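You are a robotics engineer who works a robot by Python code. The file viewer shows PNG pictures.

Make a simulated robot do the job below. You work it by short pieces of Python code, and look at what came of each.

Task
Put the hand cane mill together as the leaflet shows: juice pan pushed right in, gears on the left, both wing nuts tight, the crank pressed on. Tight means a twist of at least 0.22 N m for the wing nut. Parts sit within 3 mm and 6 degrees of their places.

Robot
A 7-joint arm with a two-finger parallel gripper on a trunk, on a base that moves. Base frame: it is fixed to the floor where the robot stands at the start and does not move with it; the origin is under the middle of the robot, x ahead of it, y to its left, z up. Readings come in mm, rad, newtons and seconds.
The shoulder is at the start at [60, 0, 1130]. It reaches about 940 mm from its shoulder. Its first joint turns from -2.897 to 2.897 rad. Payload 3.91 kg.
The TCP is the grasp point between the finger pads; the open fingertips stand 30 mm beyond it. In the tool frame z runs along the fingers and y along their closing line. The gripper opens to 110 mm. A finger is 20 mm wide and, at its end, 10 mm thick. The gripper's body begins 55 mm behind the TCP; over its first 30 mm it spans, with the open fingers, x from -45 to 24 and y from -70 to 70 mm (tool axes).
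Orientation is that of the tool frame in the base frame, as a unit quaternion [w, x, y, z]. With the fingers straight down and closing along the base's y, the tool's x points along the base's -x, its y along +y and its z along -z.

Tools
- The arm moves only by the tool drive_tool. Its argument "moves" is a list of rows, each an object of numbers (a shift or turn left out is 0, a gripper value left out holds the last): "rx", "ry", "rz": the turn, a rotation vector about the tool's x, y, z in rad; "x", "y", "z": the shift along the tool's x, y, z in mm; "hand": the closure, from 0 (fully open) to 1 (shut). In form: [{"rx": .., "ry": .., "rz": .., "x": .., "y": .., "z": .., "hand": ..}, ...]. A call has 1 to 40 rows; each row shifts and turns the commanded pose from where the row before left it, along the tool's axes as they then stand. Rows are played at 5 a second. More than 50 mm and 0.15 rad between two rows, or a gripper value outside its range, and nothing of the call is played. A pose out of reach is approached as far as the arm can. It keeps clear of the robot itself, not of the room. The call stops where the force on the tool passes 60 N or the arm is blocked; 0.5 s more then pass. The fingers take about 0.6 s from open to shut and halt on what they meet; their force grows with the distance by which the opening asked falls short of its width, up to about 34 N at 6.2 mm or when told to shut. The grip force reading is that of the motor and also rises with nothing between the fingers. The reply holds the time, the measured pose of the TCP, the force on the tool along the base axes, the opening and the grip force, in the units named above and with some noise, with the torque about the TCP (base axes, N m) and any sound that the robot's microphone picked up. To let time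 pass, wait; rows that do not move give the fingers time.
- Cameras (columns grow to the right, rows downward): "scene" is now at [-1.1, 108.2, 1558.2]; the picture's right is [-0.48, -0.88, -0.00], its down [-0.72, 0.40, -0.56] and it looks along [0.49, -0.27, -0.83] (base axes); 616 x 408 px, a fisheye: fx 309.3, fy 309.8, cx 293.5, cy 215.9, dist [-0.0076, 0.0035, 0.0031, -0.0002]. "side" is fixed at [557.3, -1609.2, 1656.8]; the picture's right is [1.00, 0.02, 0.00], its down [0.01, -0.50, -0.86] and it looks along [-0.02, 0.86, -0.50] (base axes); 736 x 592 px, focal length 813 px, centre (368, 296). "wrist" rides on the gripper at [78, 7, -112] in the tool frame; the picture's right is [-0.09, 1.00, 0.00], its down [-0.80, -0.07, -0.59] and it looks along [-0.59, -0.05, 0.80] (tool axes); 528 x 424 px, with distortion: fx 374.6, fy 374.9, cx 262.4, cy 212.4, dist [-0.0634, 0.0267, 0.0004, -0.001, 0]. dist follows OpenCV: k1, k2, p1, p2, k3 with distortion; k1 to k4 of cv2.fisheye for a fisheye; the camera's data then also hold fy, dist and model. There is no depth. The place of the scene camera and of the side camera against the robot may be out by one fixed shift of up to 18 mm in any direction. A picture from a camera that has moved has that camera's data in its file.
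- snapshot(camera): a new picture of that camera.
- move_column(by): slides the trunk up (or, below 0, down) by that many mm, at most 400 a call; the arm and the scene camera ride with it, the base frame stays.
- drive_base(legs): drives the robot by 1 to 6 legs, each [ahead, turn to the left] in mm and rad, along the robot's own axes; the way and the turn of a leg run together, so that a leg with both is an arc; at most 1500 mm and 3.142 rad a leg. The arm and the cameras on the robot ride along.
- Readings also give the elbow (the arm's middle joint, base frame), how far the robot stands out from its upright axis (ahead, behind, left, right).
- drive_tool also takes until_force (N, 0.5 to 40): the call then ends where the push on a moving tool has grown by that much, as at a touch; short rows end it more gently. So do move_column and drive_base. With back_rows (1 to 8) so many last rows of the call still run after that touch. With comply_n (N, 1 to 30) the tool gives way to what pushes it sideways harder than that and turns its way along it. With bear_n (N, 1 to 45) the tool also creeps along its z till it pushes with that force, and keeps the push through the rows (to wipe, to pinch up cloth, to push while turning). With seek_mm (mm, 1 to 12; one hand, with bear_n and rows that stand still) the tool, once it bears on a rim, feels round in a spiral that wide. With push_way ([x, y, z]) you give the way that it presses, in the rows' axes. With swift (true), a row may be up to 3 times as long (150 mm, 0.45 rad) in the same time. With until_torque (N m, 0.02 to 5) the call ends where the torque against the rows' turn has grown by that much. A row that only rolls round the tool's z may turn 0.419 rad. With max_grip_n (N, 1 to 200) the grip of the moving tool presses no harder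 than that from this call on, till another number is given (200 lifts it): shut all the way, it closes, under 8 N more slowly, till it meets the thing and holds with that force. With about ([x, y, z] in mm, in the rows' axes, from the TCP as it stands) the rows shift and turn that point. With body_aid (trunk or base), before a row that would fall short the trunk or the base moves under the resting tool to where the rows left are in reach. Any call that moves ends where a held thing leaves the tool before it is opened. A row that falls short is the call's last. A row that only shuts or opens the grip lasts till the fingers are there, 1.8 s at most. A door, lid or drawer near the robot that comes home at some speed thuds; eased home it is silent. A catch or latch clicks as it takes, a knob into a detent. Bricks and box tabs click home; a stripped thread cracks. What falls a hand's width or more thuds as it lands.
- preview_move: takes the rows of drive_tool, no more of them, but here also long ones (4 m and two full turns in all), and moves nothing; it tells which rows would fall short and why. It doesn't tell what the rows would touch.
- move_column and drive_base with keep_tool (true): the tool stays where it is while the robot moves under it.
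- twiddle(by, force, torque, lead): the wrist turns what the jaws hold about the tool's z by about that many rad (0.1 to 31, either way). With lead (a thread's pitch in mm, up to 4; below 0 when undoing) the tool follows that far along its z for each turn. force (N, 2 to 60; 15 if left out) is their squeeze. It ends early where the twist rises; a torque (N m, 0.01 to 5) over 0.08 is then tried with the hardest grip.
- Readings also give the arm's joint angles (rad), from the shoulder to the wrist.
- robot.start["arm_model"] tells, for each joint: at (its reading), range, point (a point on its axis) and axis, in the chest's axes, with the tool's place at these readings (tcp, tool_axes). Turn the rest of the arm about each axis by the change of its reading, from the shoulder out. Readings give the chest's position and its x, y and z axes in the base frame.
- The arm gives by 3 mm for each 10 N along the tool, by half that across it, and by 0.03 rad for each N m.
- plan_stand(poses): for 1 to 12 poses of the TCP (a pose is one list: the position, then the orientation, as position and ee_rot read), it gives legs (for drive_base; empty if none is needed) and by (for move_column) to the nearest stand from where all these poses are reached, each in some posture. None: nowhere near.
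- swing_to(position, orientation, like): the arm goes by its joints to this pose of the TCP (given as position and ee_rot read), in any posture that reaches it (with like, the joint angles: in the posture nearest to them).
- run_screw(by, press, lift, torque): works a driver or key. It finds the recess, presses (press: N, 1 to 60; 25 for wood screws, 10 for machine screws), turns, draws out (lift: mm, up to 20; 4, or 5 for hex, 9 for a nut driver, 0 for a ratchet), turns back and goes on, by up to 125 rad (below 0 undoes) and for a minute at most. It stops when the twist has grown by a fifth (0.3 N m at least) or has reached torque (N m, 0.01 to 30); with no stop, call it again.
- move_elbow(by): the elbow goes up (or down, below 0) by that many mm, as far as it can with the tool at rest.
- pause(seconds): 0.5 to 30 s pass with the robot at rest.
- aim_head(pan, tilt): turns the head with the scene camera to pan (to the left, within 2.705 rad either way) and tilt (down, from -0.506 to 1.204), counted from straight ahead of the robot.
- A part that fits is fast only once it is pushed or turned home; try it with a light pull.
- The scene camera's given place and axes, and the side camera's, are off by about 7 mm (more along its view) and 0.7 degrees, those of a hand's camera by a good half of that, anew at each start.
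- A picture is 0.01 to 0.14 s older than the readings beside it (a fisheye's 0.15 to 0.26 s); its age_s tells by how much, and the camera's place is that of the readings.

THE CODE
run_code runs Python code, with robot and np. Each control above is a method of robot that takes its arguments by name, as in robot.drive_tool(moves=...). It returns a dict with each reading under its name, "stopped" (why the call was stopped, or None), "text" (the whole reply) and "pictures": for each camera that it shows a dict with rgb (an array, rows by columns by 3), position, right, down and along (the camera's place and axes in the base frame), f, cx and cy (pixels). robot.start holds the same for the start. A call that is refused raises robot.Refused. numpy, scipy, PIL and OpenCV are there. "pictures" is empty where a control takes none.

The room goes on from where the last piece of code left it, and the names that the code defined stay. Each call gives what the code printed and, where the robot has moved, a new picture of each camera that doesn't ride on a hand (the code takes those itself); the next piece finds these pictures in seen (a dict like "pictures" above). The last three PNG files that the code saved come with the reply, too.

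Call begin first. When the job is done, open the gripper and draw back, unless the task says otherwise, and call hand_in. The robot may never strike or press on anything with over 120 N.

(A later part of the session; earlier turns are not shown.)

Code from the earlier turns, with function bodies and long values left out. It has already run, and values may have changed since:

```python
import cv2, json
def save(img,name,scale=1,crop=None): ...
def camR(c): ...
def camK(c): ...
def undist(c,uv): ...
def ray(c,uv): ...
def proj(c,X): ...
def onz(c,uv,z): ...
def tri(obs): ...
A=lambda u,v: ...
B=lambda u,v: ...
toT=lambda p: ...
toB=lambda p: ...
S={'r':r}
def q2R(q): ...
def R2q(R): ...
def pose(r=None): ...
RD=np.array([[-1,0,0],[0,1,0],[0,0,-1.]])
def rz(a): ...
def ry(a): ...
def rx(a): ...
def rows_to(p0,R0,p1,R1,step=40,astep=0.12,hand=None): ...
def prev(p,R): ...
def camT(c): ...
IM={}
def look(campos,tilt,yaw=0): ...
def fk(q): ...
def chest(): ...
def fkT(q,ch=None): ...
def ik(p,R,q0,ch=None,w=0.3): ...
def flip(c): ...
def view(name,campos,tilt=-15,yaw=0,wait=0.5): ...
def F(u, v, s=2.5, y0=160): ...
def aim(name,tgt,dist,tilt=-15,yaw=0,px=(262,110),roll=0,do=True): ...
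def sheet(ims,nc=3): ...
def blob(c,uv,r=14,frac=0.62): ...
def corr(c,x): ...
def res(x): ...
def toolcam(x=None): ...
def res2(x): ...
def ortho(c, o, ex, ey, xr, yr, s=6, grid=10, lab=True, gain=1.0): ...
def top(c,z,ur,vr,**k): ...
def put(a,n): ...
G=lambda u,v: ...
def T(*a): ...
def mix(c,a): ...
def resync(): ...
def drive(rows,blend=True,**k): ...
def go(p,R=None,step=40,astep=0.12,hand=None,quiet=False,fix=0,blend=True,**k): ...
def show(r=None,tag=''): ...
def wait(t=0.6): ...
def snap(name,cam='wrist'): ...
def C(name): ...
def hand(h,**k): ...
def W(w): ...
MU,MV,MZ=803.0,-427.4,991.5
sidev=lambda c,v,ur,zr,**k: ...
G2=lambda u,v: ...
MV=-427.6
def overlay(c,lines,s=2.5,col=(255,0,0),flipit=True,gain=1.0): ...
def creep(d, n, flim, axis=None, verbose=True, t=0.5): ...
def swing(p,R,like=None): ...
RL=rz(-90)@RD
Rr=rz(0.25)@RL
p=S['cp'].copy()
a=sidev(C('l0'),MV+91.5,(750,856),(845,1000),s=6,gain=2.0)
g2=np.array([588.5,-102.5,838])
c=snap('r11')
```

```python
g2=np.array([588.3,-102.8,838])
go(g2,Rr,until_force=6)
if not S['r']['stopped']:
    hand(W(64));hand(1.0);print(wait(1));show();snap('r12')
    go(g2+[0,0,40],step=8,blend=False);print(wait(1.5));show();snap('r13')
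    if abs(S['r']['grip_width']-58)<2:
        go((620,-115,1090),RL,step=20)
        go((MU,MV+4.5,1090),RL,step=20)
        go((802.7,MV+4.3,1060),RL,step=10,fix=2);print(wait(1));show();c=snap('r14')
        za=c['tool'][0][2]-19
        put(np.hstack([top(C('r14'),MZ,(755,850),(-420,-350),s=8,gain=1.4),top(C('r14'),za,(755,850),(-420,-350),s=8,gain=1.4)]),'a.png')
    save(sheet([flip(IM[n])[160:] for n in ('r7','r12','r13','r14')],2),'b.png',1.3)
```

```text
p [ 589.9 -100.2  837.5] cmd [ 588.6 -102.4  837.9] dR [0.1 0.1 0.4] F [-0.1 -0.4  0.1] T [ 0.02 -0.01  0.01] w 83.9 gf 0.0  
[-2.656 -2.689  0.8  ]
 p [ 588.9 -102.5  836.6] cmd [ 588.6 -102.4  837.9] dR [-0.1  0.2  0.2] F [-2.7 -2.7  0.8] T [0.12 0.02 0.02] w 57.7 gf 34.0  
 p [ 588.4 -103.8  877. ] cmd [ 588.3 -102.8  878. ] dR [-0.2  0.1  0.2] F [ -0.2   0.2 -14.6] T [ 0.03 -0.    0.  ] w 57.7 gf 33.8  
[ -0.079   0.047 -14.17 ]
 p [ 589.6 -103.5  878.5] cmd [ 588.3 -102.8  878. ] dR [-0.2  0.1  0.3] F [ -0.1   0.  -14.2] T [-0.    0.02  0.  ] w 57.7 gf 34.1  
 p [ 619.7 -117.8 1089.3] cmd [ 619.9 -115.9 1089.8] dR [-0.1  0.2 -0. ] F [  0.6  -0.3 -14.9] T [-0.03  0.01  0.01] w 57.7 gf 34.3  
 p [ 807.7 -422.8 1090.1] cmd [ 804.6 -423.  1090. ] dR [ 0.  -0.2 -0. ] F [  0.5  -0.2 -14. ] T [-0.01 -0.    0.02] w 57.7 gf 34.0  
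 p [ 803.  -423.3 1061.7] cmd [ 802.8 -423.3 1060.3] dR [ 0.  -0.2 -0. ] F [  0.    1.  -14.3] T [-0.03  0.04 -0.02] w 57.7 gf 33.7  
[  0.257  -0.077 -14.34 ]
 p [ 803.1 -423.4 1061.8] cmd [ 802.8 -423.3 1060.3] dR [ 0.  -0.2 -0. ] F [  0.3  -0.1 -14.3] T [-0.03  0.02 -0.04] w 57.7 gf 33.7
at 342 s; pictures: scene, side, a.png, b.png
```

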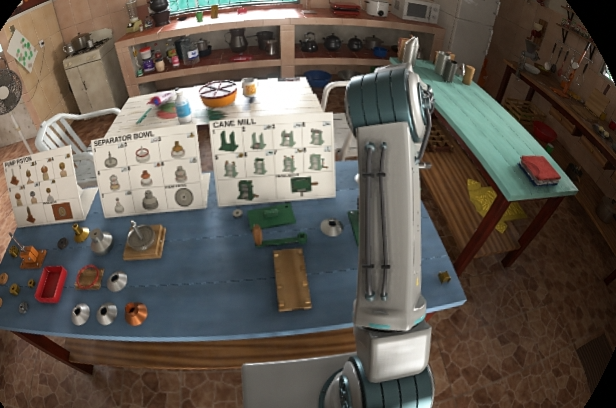

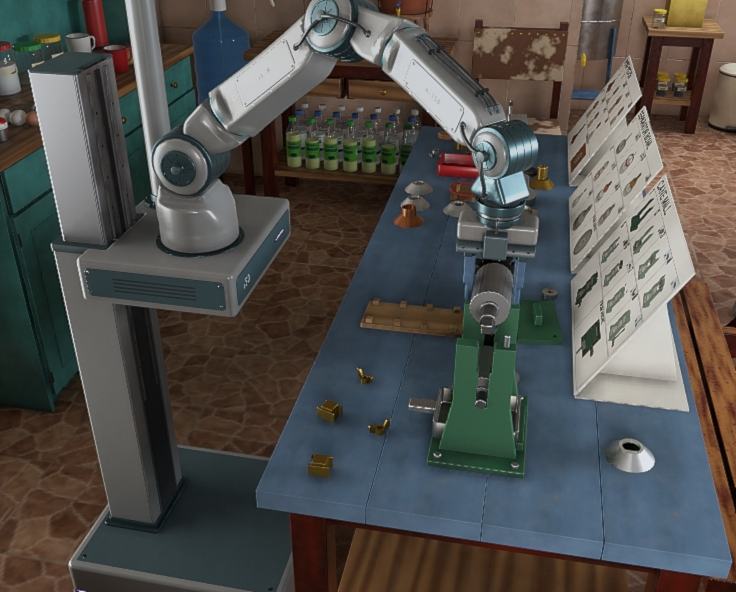

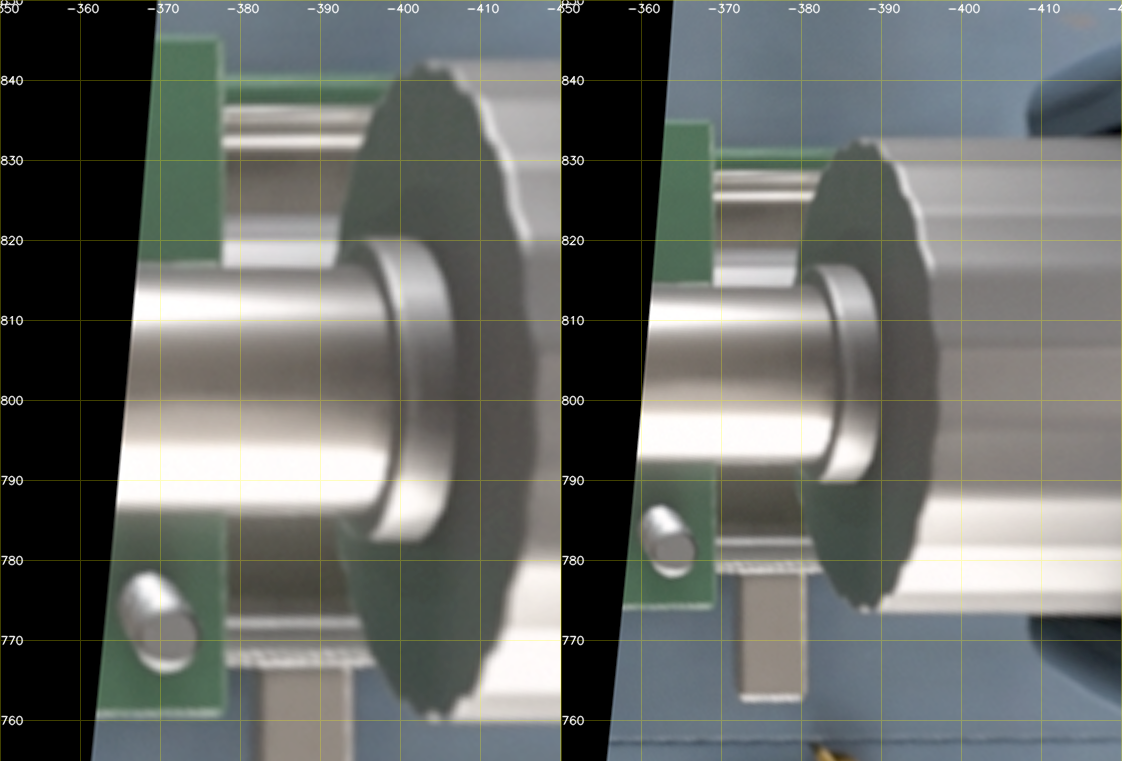

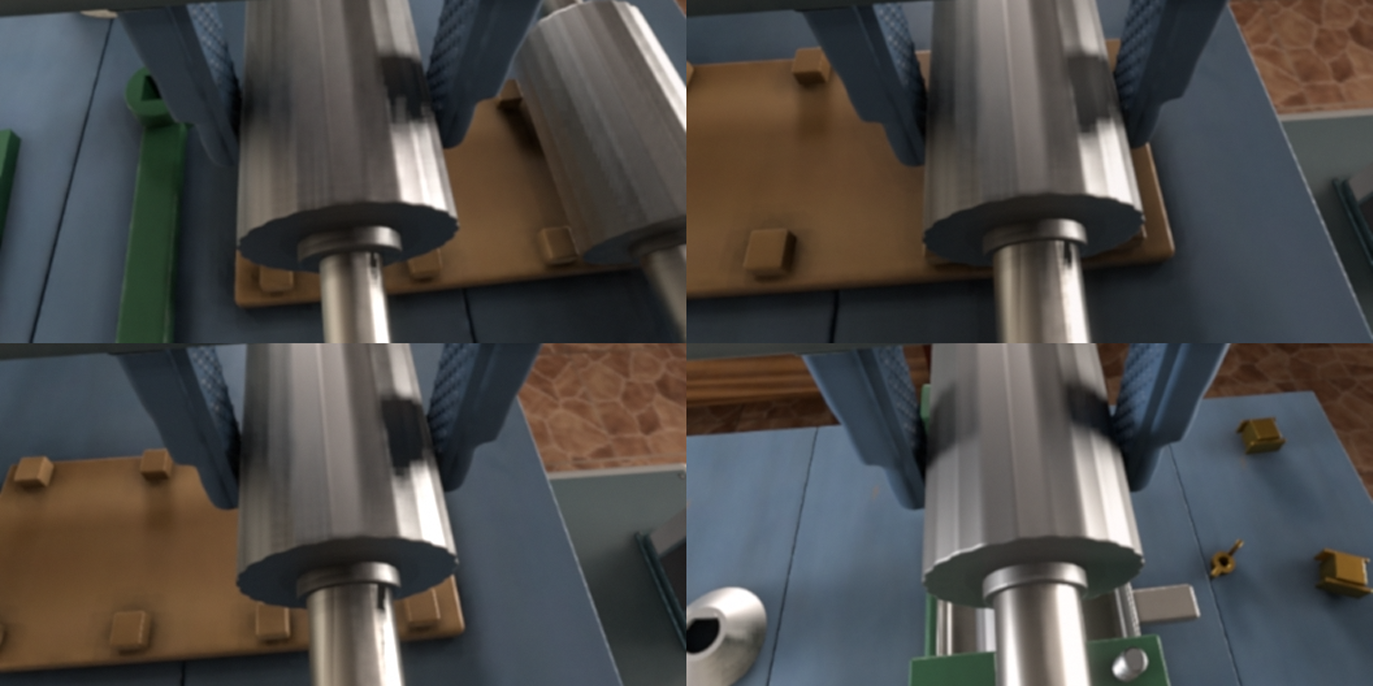

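```python
go((802.5,-421.4,1030),step=10,until_force=5,blend=False)
if not S['r']['stopped']: go((802.5,-421.4,990),step=4,until_force=7,blend=False)
print(wait(1));show();c=snap('r15');za=c['tool'][0][2]-19
put(np.hstack([top(C('r15'),MZ,(755,850),(-420,-350),s=8,gain=1.4),top(C('r15'),za,(755,850),(-420,-350),s=8,gain=1.4)]),'a.png')
```

```text
p [ 802.4 -421.8 1031.5] cmd [ 802.5 -421.4 1030. ] dR [ 0.  -0.2 -0. ] F [  0.1  -0.1 -14.3] T [-0.04 -0.02  0.  ] w 57.7 gf 34.0  
 p [ 802.2 -420.8  991.4] cmd [ 802.5 -421.4  990. ] dR [-0.1 -0.2  0.4] F [  3.1  -0.7 -14. ] T [-0.03 -0.07  0.18] w 57.7 gf 34.6  
[  2.243  -0.226 -13.36 ]
 p [ 802.2 -420.8  991.4] cmd [ 802.5 -421.4  990. ] dR [-0.1 -0.2  0.4] F [  2.2  -0.2 -13.4] T [-0.05 -0.01  0.17] w 57.7 gf 34.2
at 348 s; pictures: scene, side, a.png
```

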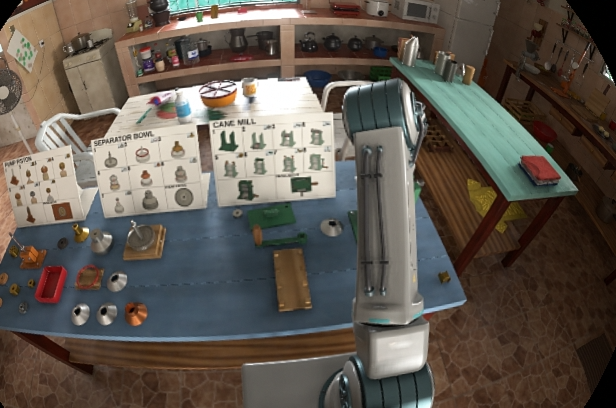

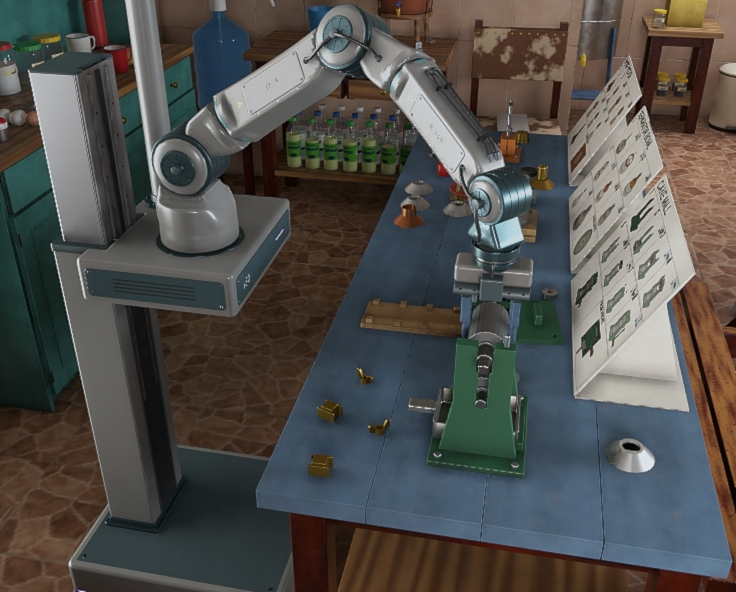

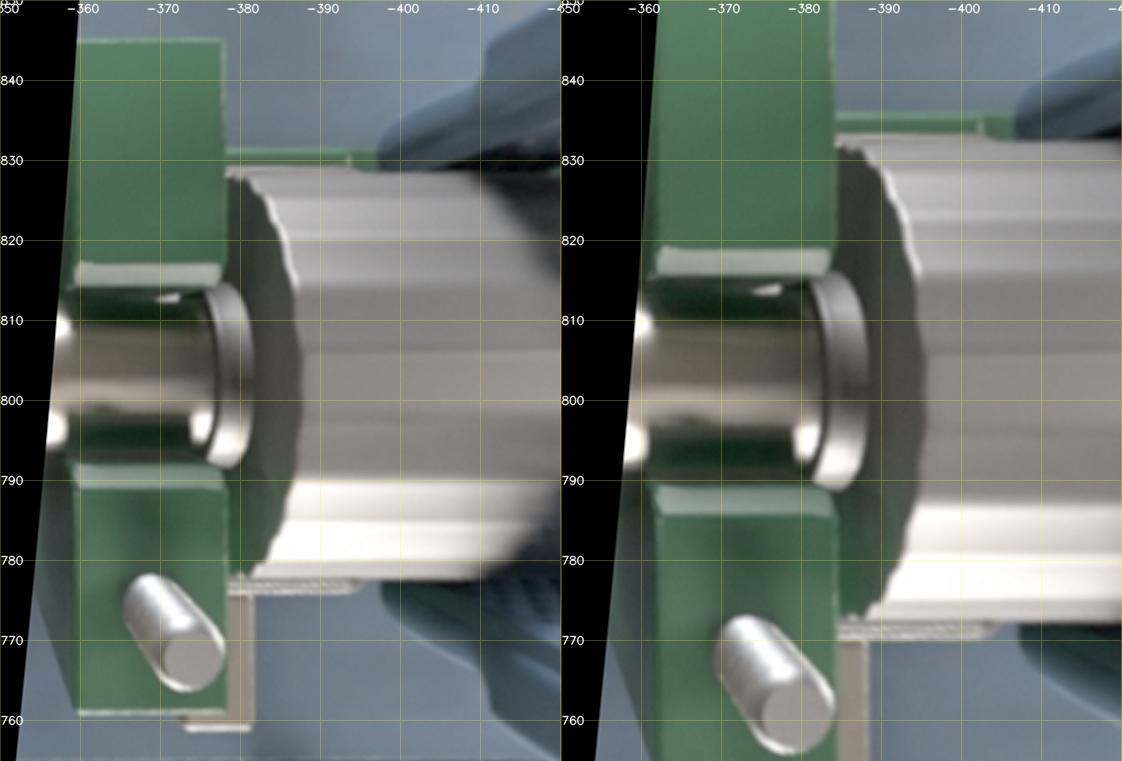

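```python
go((802.8,-421.4,989),rz(0.3)@RL,blend=False);print(wait(1))
go((802.8,-421.4,978),step=3,until_force=6,blend=False);print(wait(1))
if S['cp'][2]<979: creep([0,0,-1.2],14,12)
```

```text
p [ 803.  -421.3  990.3] cmd [ 802.8 -421.4  989. ] dR [-0.1  0.4 -0. ] F [  1.   -0.4 -14. ] T [-0.02  0.01  0.01] w 57.7 gf 34.4  
[  0.647   0.073 -14.64 ]
 p [ 802.4 -420.3  978.6] cmd [ 802.8 -421.4  978. ] dR [-0.1  0.4 -0. ] F [ -0.3  -0.5 -14.1] T [ 0.02 -0.03  0.  ] w 57.7 gf 33.4  
[  0.317  -0.3   -14.26 ]
 cmd [ 802.8 -421.4  976.8] p [ 802.4 -420.8  978.3] F [  0.3   0.2 -14.2] T [-0.01 -0.02  0.01] 
 cmd [ 802.8 -421.4  975.6] p [ 801.7 -421.9  976.6] F [  0.3   0.2 -14.2] T [ 0.01 -0.01  0.  ] 
 cmd [ 802.8 -421.4  974.4] p [ 803.  -421.8  975.2] F [  0.7  -0.3 -14.3] T [-0.05 -0.03 -0.03] 
 cmd [ 802.8 -421.4  973.2] p [ 803.  -421.9  975. ] F [  0.8  -0.1 -13.9] T [-0.05 -0.07  0.02] 
 cmd [ 802.8 -421.4  972. ] p [ 802.9 -420.2  973.1] F [  0.4  -0.1 -13.8] T [-0.01 -0.01 -0.03] 
 cmd [ 802.8 -421.4  970.8] p [ 802.9 -421.8  971.2] F [  0.5   0.1 -14. ] T [0. 0. 0.] 
 cmd [ 802.8 -421.4  969.6] p [ 802.2 -420.9  970.6] F [  1.1   0.1 -13.4] T [-0.01  0.01 -0.04] 
 cmd [ 802.8 -421.4  968.4] p [ 802.5 -421.   970.2] F [  1.8   0.  -11.8] T [ 0.02 -0.02 -0.04] 
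 cmd [ 802.8 -421.4  967.2] p [ 802.5 -421.   970.1] F [ 3.7  0.2 -9.2] T [ 0.01 -0.06 -0.04] 
 cmd [ 802.8 -421.4  966. ] p [ 802.5 -421.   970.1] F [ 3.5  0.2 -6.9] T [ 0.07 -0.05 -0.03] 
 cmd [ 802.8 -421.4  964.8] p [ 802.5 -421.   970.1] F [ 3.3  0.3 -4.8] T [ 0.06 -0.03 -0.02] 
 cmd [ 802.8 -421.4  963.6] p [ 802.5 -421.   970.1] F [ 2.9  0.4 -0.9] T [ 0.09 -0.05 -0.02]
at 363 s; pictures: scene, side
```

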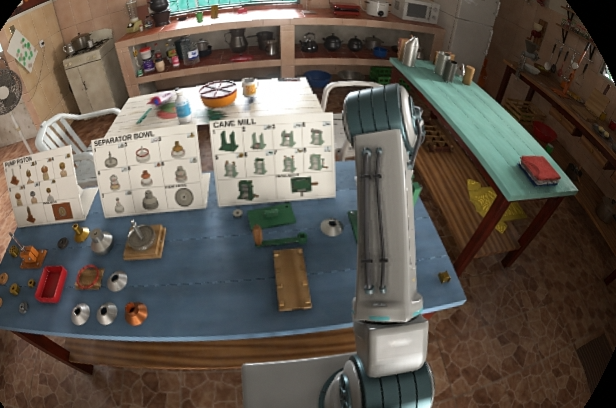

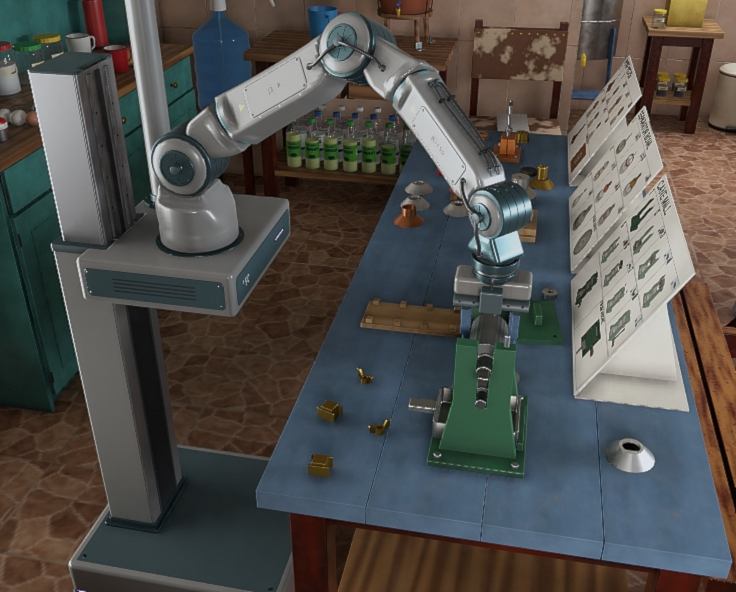

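```python
go(S['cp']+[0.4,0,0],blend=False,quiet=True)
hand(W(62));hand(W(80));show()
go((803,-421.4,1060),step=10,until_force=6)
go((780,-300,1100),RL,hand=0)
aim('l1',(803,-350,935),250,28,-90,px=(262,110));show()
a=sidev(C('l1'),MV+91.5,(750,856),(845,1000),s=6,gain=2.0)
for k in range(12):
    t=np.radians(30*k);cv2.circle(a,(int((803+35*np.sin(t)-750)*6),int((1000-891.5-35*np.cos(t))*6)),2,(255,0,0),-1)
    t=np.radians(15+30*k);cv2.circle(a,(int((803+35*np.sin(t)-750)*6),int((1000-951.5-35*np.cos(t))*6)),2,(0,255,0),-1)
put(a,'a.png')
go((650,-250,1100),RL);go((580,-420,1050),RD)
B1=np.array([548,-432,795.]);B2=np.array([563,-565,795.])
aim('b0',B1,190,-15,0,px=(262,95));aim('b1',B1,190,10,-80,px=(262,95));aim('b2',B2,190,10,-80,px=(262,95));aim('b3',B2,190,-15,0,px=(262,95))
save(sheet([flip(IM[n])[200:,130:400] for n in ('b0','b1','b3','b2')],2),'b.png',2.5);print(S['r']['joint angles'])
```

```text
!! tracking off by [ 0.4 -1.2  6.9]
!! tracking off by [ 0.6 -1.1  6.6]
 p [ 803.8 -422.5  970.2] cmd [ 803.2 -421.4  963.6] dR [-0.   0.2 -0.1] F [-0.2  0.  -0.4] T [-0.01  0.01 -0.02] w 79.6 gf 0.0  
 p [ 802.6 -421.6 1060.5] cmd [ 802.9 -421.4 1060.1] dR [-0.   0.2 -0.1] F [0.  0.4 0.7] T [-0.04  0.02 -0.02] w 79.6 gf 0.0  
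 p [ 779.1 -298.9 1101.8] cmd [ 779.8 -299.8 1100.3] dR [-0.1  0.1  0.2] F [ 0.5 -0.9  0.5] T [-0.03 -0.01  0.  ] w 110.0 gf 0.1  
 p [ 804.8 -282.8 1037.7] cmd [ 804.  -282.4 1038.2] dR [ 0.  -0.2  0. ] F [-0.2 -0.5 -0.2] T [ 0.03  0.02 -0.01] w 110.0 gf 0.0  
 p [ 649.8 -250.3 1101.2] cmd [ 649.9 -250.1 1100.4] dR [0.  0.  0.1] F [0.4 0.3 0.5] T [-0.02 -0.   -0.01] w 110.0 gf 0.1  
 p [ 580.5 -421.6 1050.2] cmd [ 580.2 -420.5 1050.1] dR [0.2 0.1 0.3] F [ 0.6 -0.2  0.7] T [0.02 0.02 0.  ] w 110.0 gf 0.0  
[0.421, 0.99, -0.445, 1.634, 0.284, 0.787, -0.944]
at 391 s; pictures: scene, side, a.png, b.png
```

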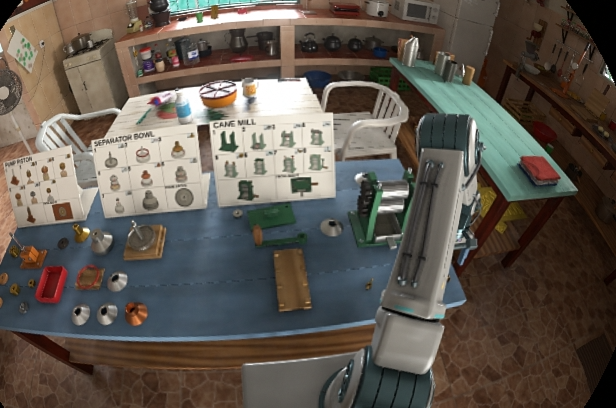

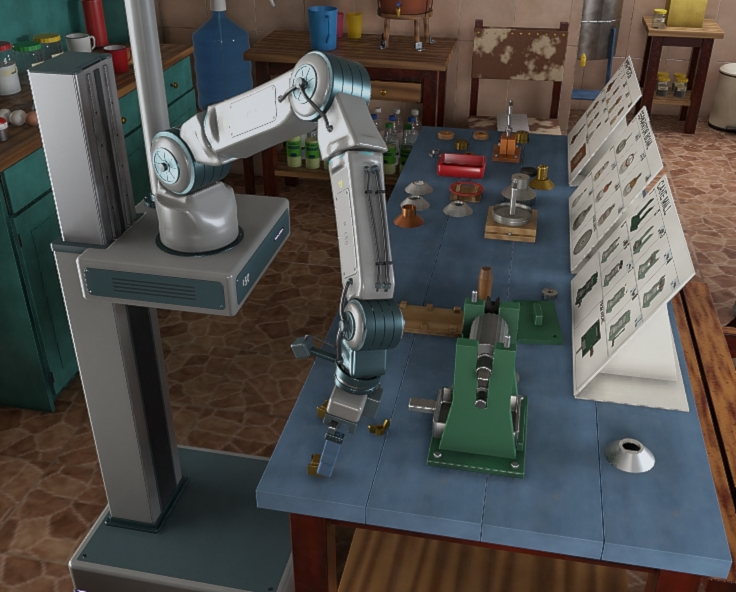

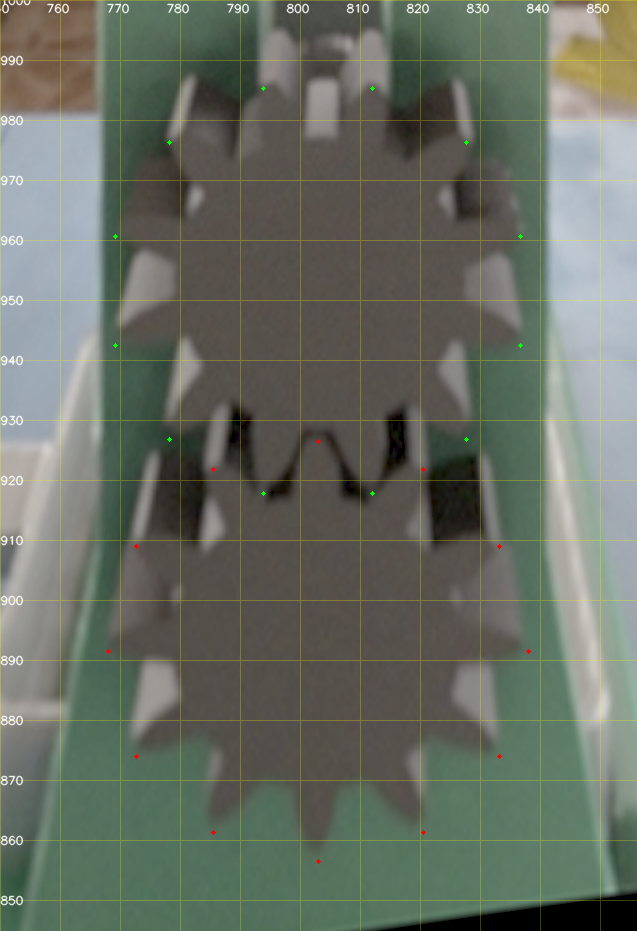

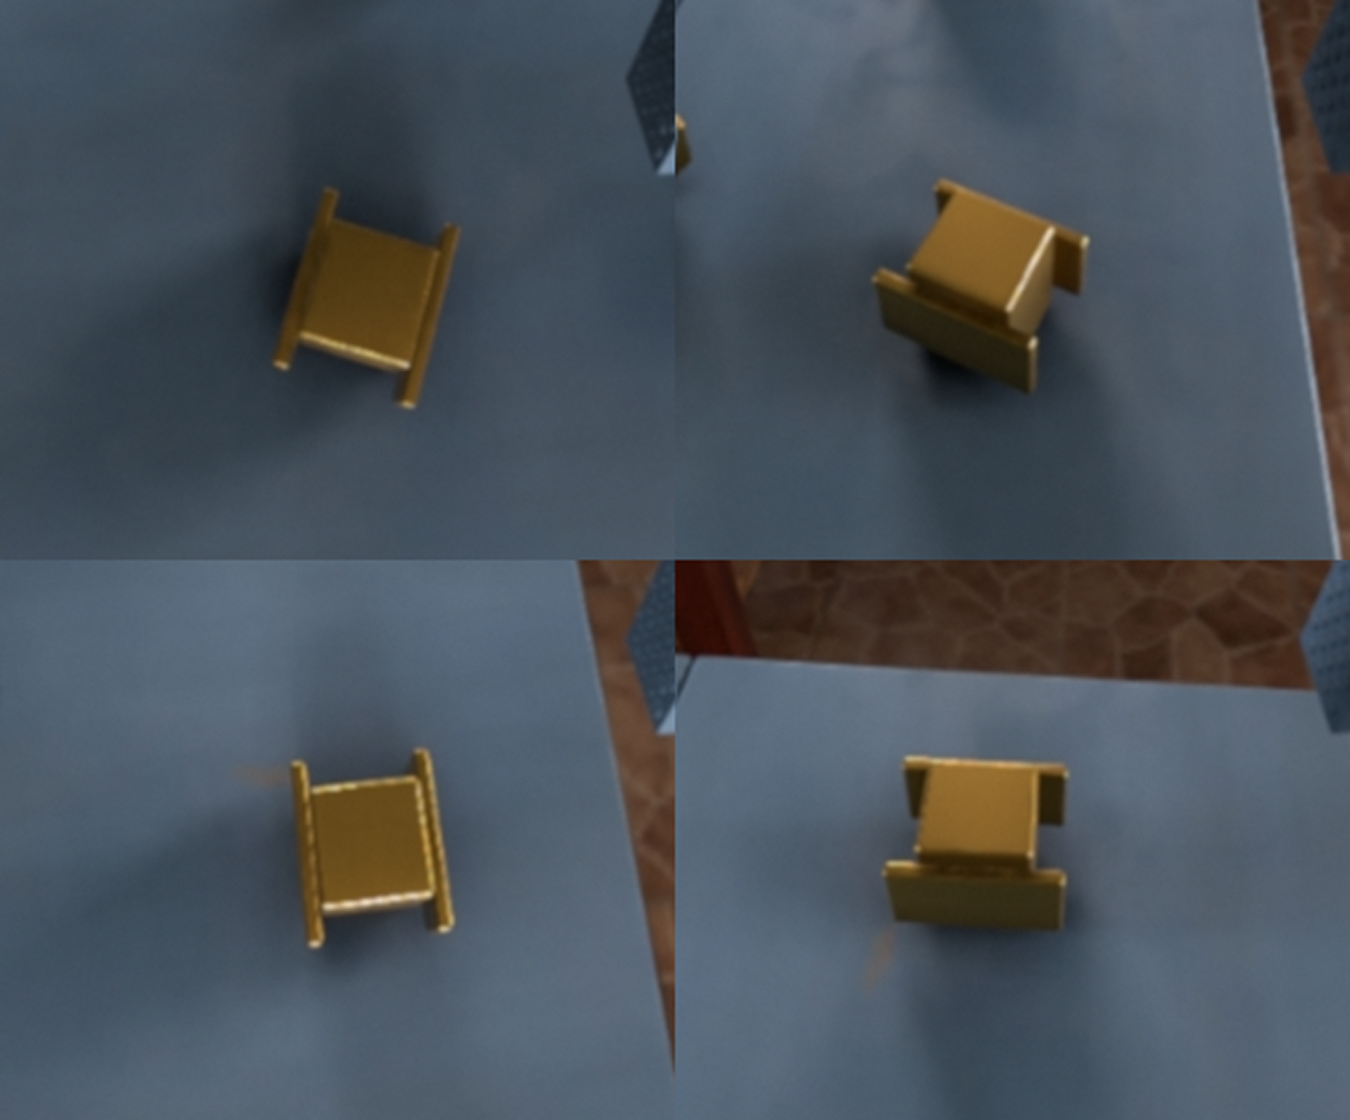

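```python
def FB(u,v): 
    u=u%675;v=v%560
    return (527-(130+(u+0.5)/2.5-0.5),423-(200+(v+0.5)/2.5-0.5))
print('B1 flange tips',T(('b0',FB(331,189)),('b1',FB(876,275))),T(('b0',FB(281,367)),('b1',FB(1036,341))),T(('b0',FB(454,227)),('b1',FB(939,183))),T(('b0',FB(408,405)),('b1',FB(1086,238))))
print('B1 core',T(('b0',FB(301,336)),('b1',FB(1009,314))),T(('b0',FB(409,366)),('b1',FB(1054,230))))
print('B2 flange tips',T(('b3',FB(298,763)),('b2',FB(886,867))),T(('b3',FB(316,944)),('b2',FB(1064,876))),T(('b3',FB(421,750)),('b2',FB(907,760))),T(('b3',FB(446,929)),('b2',FB(1066,769))))
print('B2 core',T(('b3',FB(324,910)),('b2',FB(1032,860))),T(('b3',FB(432,897)),('b2',FB(1035,769))))
go((560,-480,950),RD)
aim('b4',B2+[0,0,0],200,42,-90,px=(262,95));show()
save(flip(IM['b4'])[200:,130:400],'a.png',4)
```

```text
B1 flange tips (array([ 572. , -435.8,  801.5]), [0.5, 0.5]) (array([ 540.1, -424.2,  802.6]), [0.3, 0.3]) (array([ 562.9, -458.8,  801.4]), [0.4, 0.3]) (array([ 531.8, -446.3,  803.5]), [0.3, 0.3])
B1 core (array([ 545.2, -428.2,  804.4]), [0.0, 0.0]) (array([ 538.2, -447.1,  804.3]), [0.6, 0.5])
B2 flange tips (array([ 585.5, -562.2,  801.8]), [0.4, 0.4]) (array([ 552.2, -563.1,  802. ]), [0.6, 0.6]) (array([ 585.7, -586.1,  802.8]), [0.9, 0.9]) (array([ 552.9, -586.9,  802.3]), [0.3, 0.3])
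B2 core (array([ 558.1, -565. ,  803.6]), [0.1, 0.1]) (array([ 558.8, -584.7,  804.6]), [0.2, 0.2])
 p [ 562.5 -479.4  949.5] cmd [ 560.8 -479.8  949.8] dR [-0.1  0.2  0.1] F [-0.1 -0.5  0.1] T [ 0.    0.04 -0.01] w 110.0 gf 0.0  
 p [ 561.1 -521.4  862. ] cmd [ 561.6 -522.2  862.1] dR [-0.1 -0.  -0. ] F [-0.1  0.2 -0.4] T [-0.01 -0.02  0.02] w 110.0 gf 0.0
at 396 s; pictures: scene, side, a.png
```

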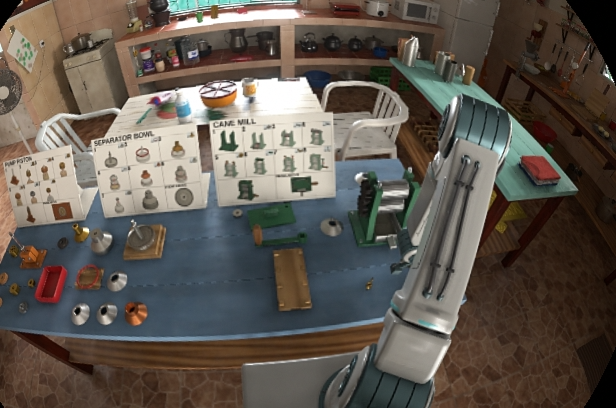

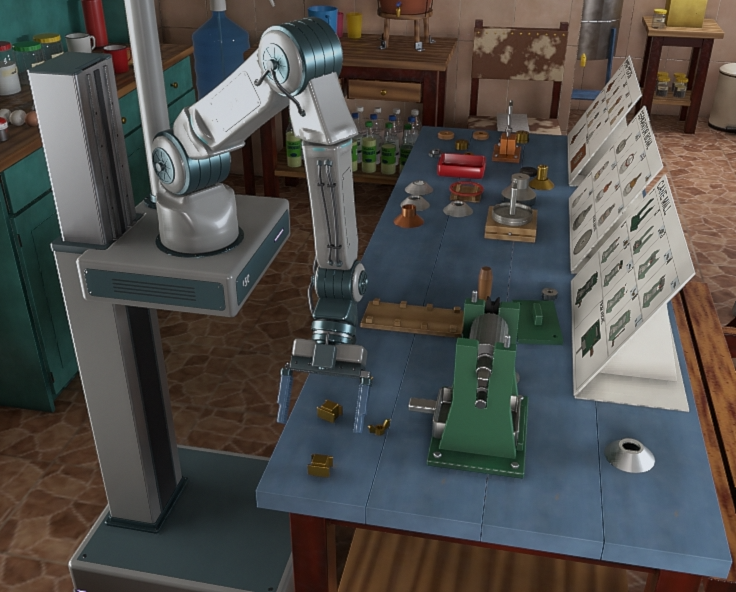

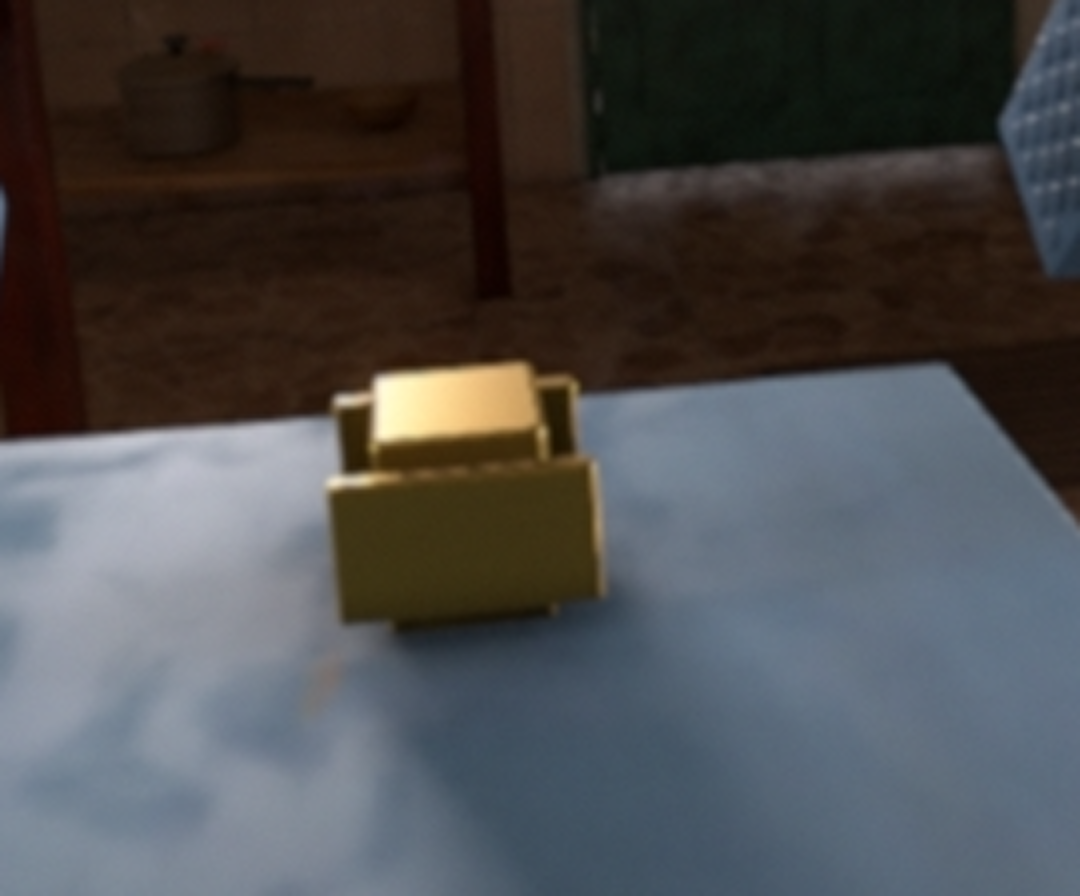

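```python
B1=np.array([551.7,-441.3,0]);a1=-20.8;B2=np.array([569.1,-574.6,0]);a2=1.5
def loc(c,o,a,z,h=25,s=10,**k): return ortho(c,np.array([o[0],o[1],z]),-(rz(a)@[0,1,0]),rz(a)@[1,0,0],(-h,h),(-h,h),s=s,grid=5,**k)
put(sheet([loc(C('b0'),B1,a1,802.5),loc(C('b1'),B1,a1,802.5),loc(C('b3'),B2,a2,802.5),loc(C('b2'),B2,a2,802.5)],2),'a.png')
```

```text
at 396 s; pictures: a.png
```

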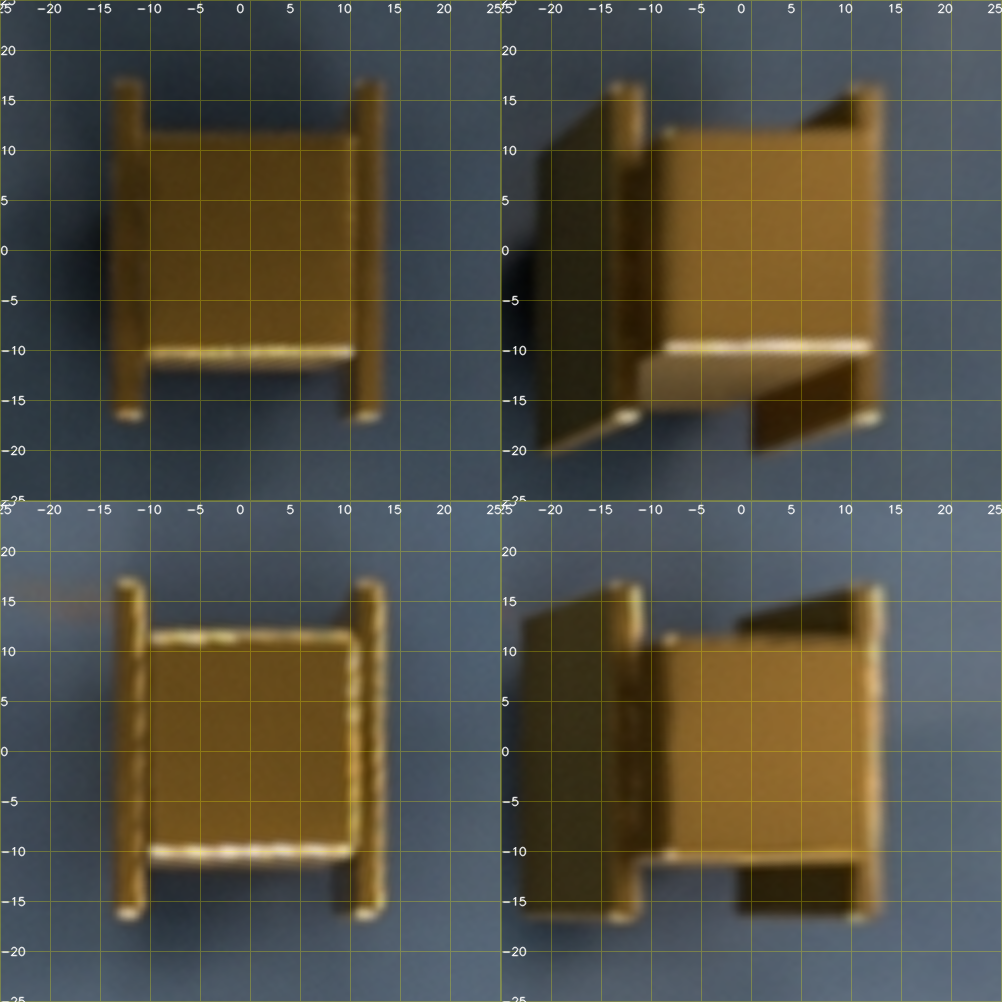

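```python
def pick_block(B,a,name):
    Rb=rz(a)@RD
    go((B[0],B[1],900),Rb,hand=W(44),quiet=True)
    go((B[0],B[1],850),Rb,fix=2,quiet=True)
    go((B[0],B[1],824.5),Rb,step=10,until_force=5)
    if S['r']['stopped']: return False
    hand(W(33),max_grip_n=15);hand(1.0);print(wait(1));show();snap(name+'a')
    go((B[0],B[1],860),step=10);wait();snap(name+'b');show()
    return abs(S['r']['grip_width']-27)<3
go((560,-480,950),RD)
ok=pick_block(B1,a1,'k1')
if ok:
    go((600,-400,1080),RD,step=30);go((MU,-368.2,1080),RD,step=30);go((MU,-368.2,1046),RD,step=10,fix=2);wait();c=snap('k1c');show()
    print(S['r']['joint angles'])
save(sheet([flip(IM[n])[160:380,130:400] for n in ('k1a','k1b','k1c') if n in IM],2),'b.png',2.4)
```

```text
p [ 558.2 -481.   950.8] cmd [ 559.4 -480.3  950.3] dR [-0.1 -0.1  0.4] F [ 0.3 -0.8  0.1] T [0.01 0.   0.  ] w 110.0 gf 0.1  
 p [ 552.5 -440.8  823.4] cmd [ 551.8 -441.2  824.3] dR [ 0.5 -0.   0.3] F [ 0.1  0.7 -0.5] T [ 0.02 -0.01  0.03] w 44.2 gf 0.0  
[-0.057  0.152  0.27 ]
 p [ 553.5 -438.6  823.6] cmd [ 551.8 -441.2  824.3] dR [-0.1  0.1  0.4] F [-0.1  0.2  0.3] T [0.02 0.   0.  ] w 27.1 gf 13.7  
 p [ 552.5 -440.   860.3] cmd [ 551.8 -441.1  860. ] dR [-0.1  0.   0.3] F [ 0.1  0.3 -1.4] T [-0.01  0.04  0.02] w 27.1 gf 14.0  
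 p [ 552.6 -440.1  860.1] cmd [ 551.8 -441.1  860. ] dR [0.  0.1 0.3] F [ 0.1  0.1 -1.4] T [-0.    0.02  0.02] w 27.1 gf 13.4  
 p [ 601.3 -399.9 1079.2] cmd [ 600.4 -400.  1079.7] dR [0.2 0.  0.1] F [ 0.4 -0.2 -1. ] T [ 0.03 -0.    0.  ] w 27.1 gf 13.5  
 p [ 801.9 -368.7 1081.2] cmd [ 802.6 -368.4 1080.4] dR [ 0.1 -0.1  0.1] F [-0.2  0.3 -1. ] T [ 0.   -0.07 -0.02] w 27.1 gf 13.6  
 p [ 803.3 -368.6 1047.5] cmd [ 803.  -368.3 1046.2] dR [-0.3 -0.1 -0. ] F [-0.   0.2 -2.1] T [-0.02 -0.    0.  ] w 27.1 gf 13.5  
 p [ 803.4 -368.5 1047.4] cmd [ 803.  -368.3 1046.2] dR [-0.3 -0.1 -0. ] F [ 0.2  0.1 -1.6] T [ 0.01  0.   -0.02] w 27.1 gf 14.0  
[0.002, 0.723, -0.45, 1.44, 0.332, 1.054, -0.525]
at 415 s; pictures: scene, side, b.png
```

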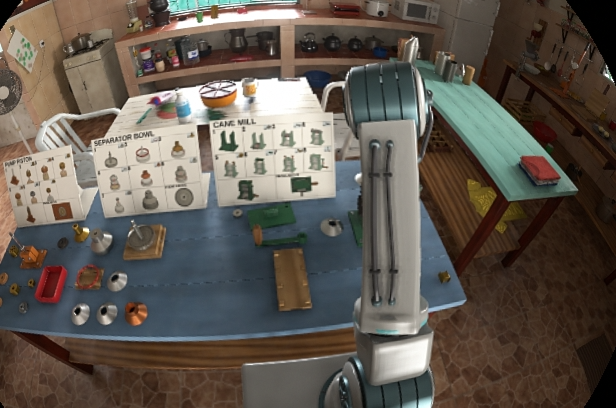

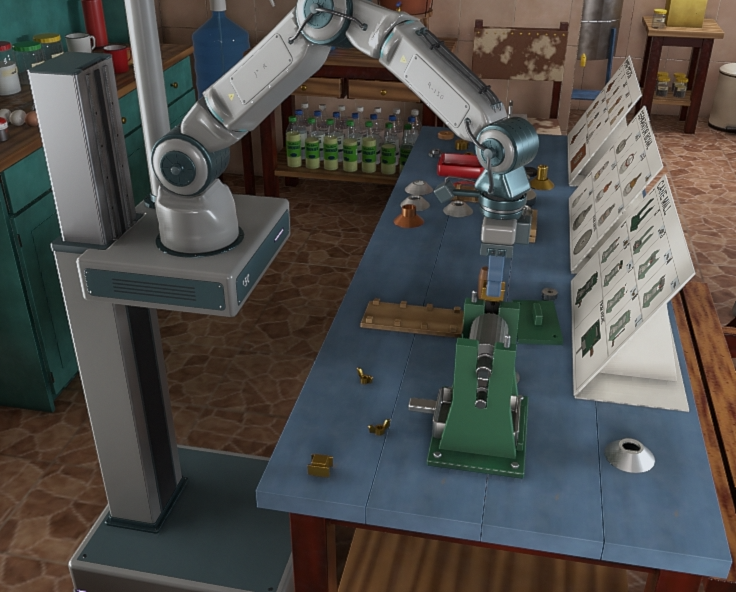

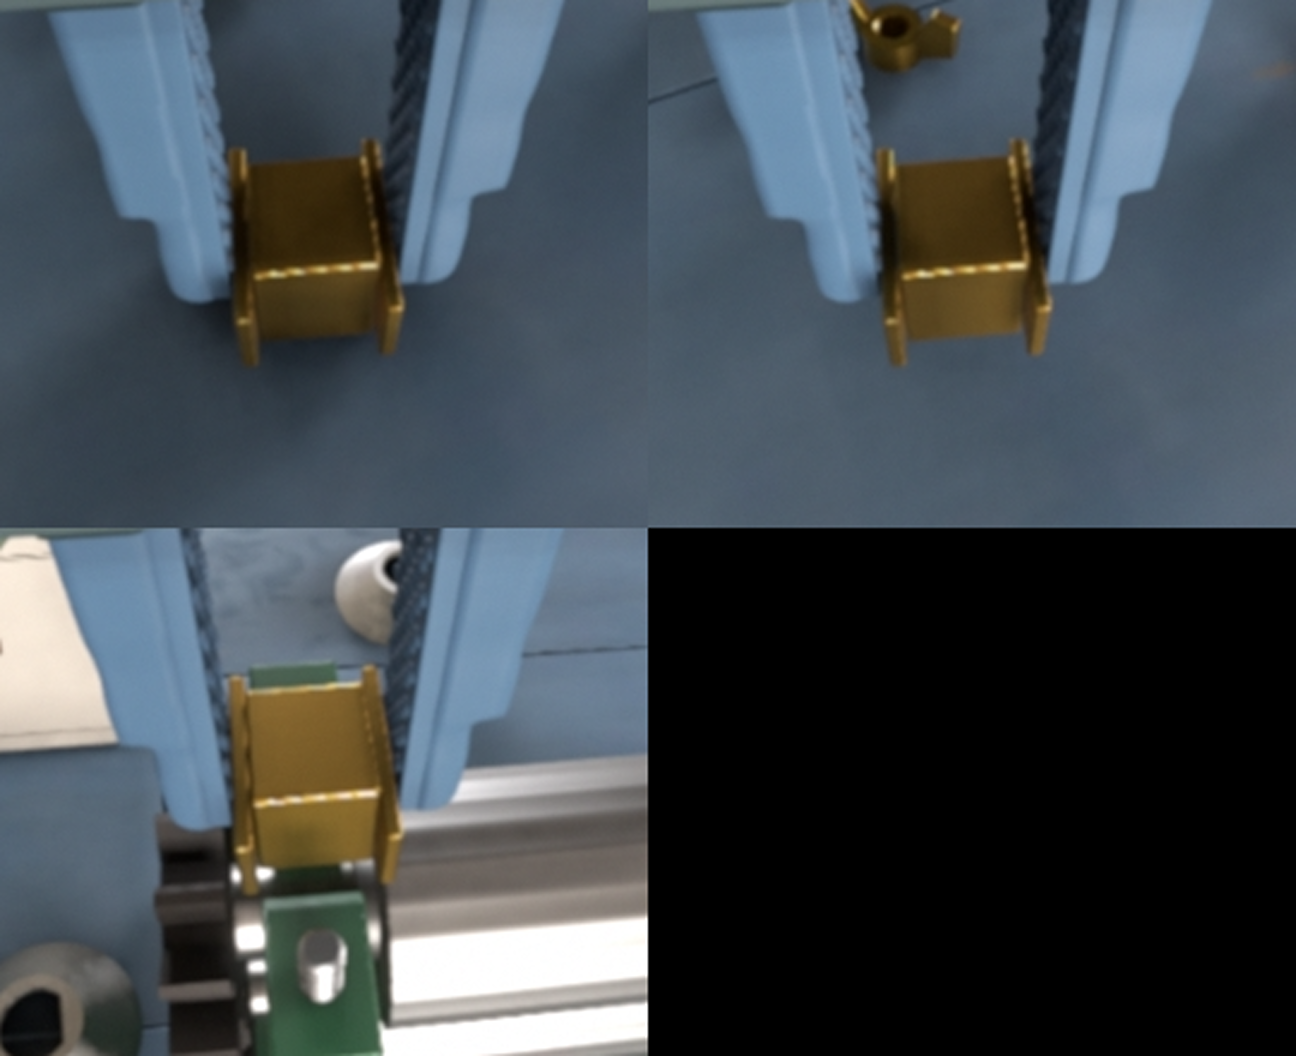

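```python
def blockcheck(n,v0):
    c=C(n);z=IM[n]['tool'][0][2]
    o=(MU,v0)
    put(np.hstack([loc(c,o,0,z-21.5,h=22,s=10),loc(c,o,0,z-41.5,h=22,s=10),loc(c,o,0,MZ,h=22,s=10)]),'a.png')
blockcheck('k1c',-368.2)
```

```text
at 415 s; pictures: a.png
```

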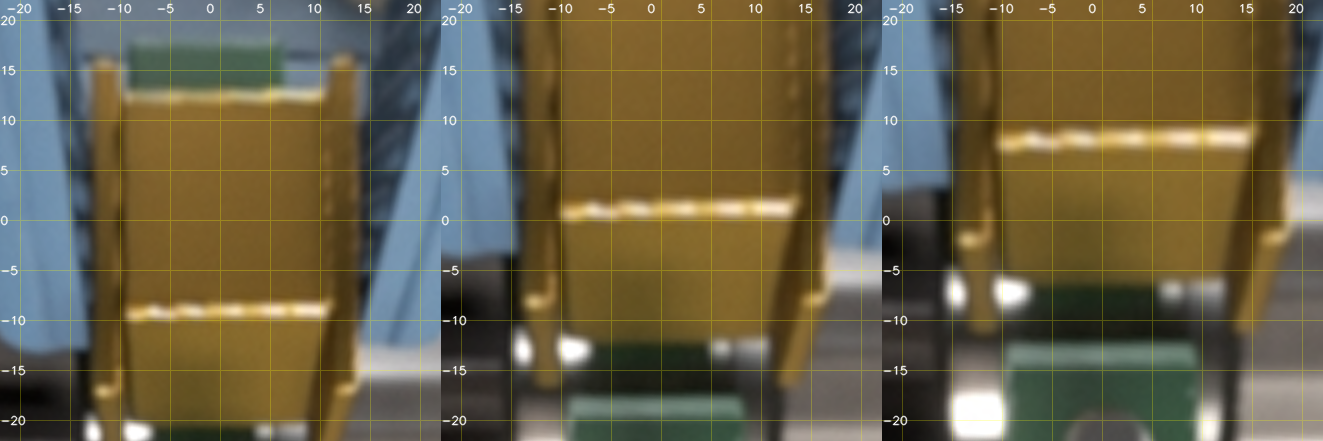

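```python
go((803.2,-367.7,1039),step=4,blend=False)
go((803.2,-367.7,1017.5),step=2,until_force=4,blend=False);print(wait(1));show();c=snap('k1d')
save(flip(c)[160:380,130:400],'a.png',3)
```

```text
p [ 804.3 -367.8 1040. ] cmd [ 803.2 -367.7 1039. ] dR [ 0.2 -0.1 -0. ] F [ 0.4  0.1 -0.4] T [ 0.01  0.03 -0.01] w 27.1 gf 13.4  
 p [ 802.8 -368.6 1019.4] cmd [ 802.8 -368.6 1019.4] dR [ 0.2 -0.2 -0. ] F [ 2.3 -0.8 -2.6] T [-0.  -0.1  0. ] w 27.1 gf 13.7 stopped in row 11: the force on the tool changed by as much as was asked; the commanded pose now lies on the row's line, as far along as the tool got ["stopped in row 11: the force on the tool changed by as much as was asked; the commanded pose now lies on the row's line, as far along as the tool got"]
[ 2.471  0.149 -1.99 ]
 p [ 802.8 -368.6 1019.5] cmd [ 802.8 -368.6 1019.4] dR [ 0.2 -0.2 -0. ] F [ 2.5  0.1 -2. ] T [-0.01 -0.09  0.  ] w 27.1 gf 13.5
at 420 s; pictures: scene, side, a.png
```

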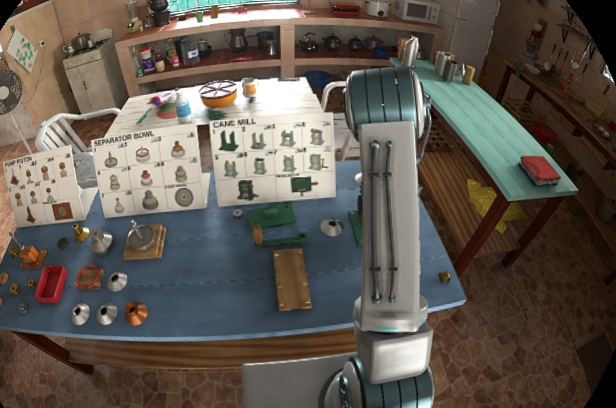

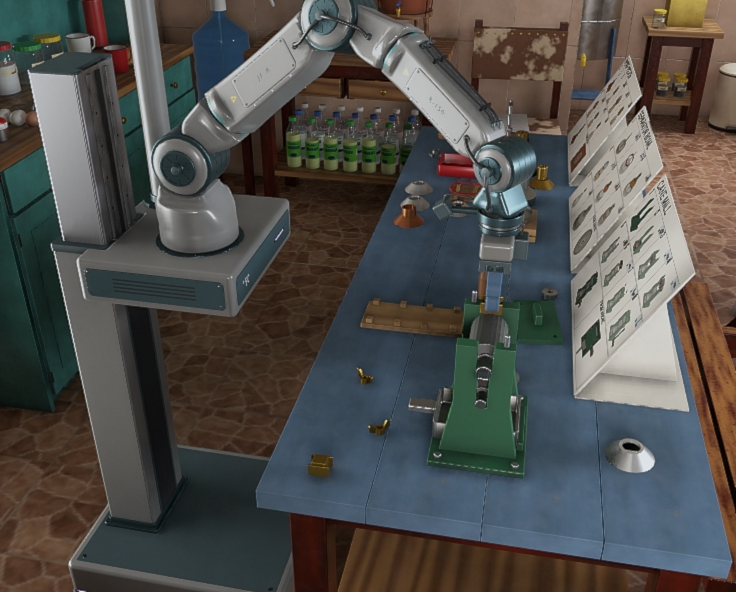

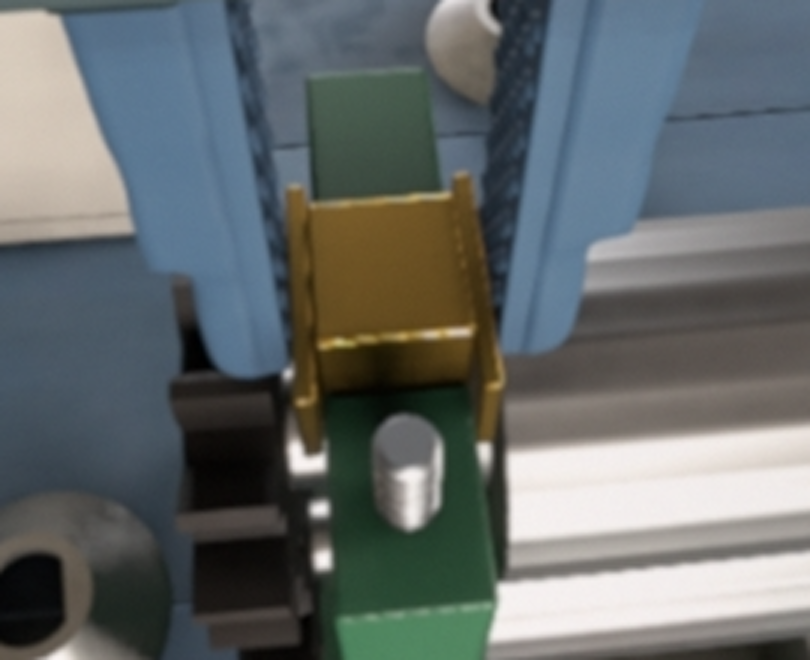

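```python
go(S['cp']+[0.5,0,-2.2],blend=False);print(wait(1))
hand(W(36));wait(1);show();c=snap('k1e')
go(S['cp']+[0,0,30],step=10);wait();snap('k1f')
save(sheet([flip(IM[n])[160:420,130:400] for n in ('k1e','k1f')],2),'b.png',2.4)
put(np.hstack([loc(C(n),(MU,-368.2),0,988.5,h=22,s=10) for n in ('k1e','k1f')]),'a.png')
```

```text
p [ 804.3 -368.5 1018.3] cmd [ 803.3 -368.6 1017.2] dR [-0.3  0.4 -0. ] F [-0.  -0.5 -0.5] T [0.02 0.02 0.01] w 27.1 gf 13.3  
[ 0.151 -0.339 -1.36 ]
 p [ 804.  -368.4 1018.4] cmd [ 803.3 -368.6 1017.2] dR [-0.3  0.4 -0. ] F [ 0.2 -0.  -0.1] T [-0.07 -0.    0.02] w 36.1 gf 0.1  
 p [ 804.5 -365.6 1049. ] cmd [ 803.9 -367.1 1048.1] dR [-0.3  0.4 -0. ] F [-0.8 -0.7 -1.2] T [-0.02 -0.02 -0.01] w 36.1 gf 0.0
at 425 s; pictures: scene, side, b.png, a.png
```

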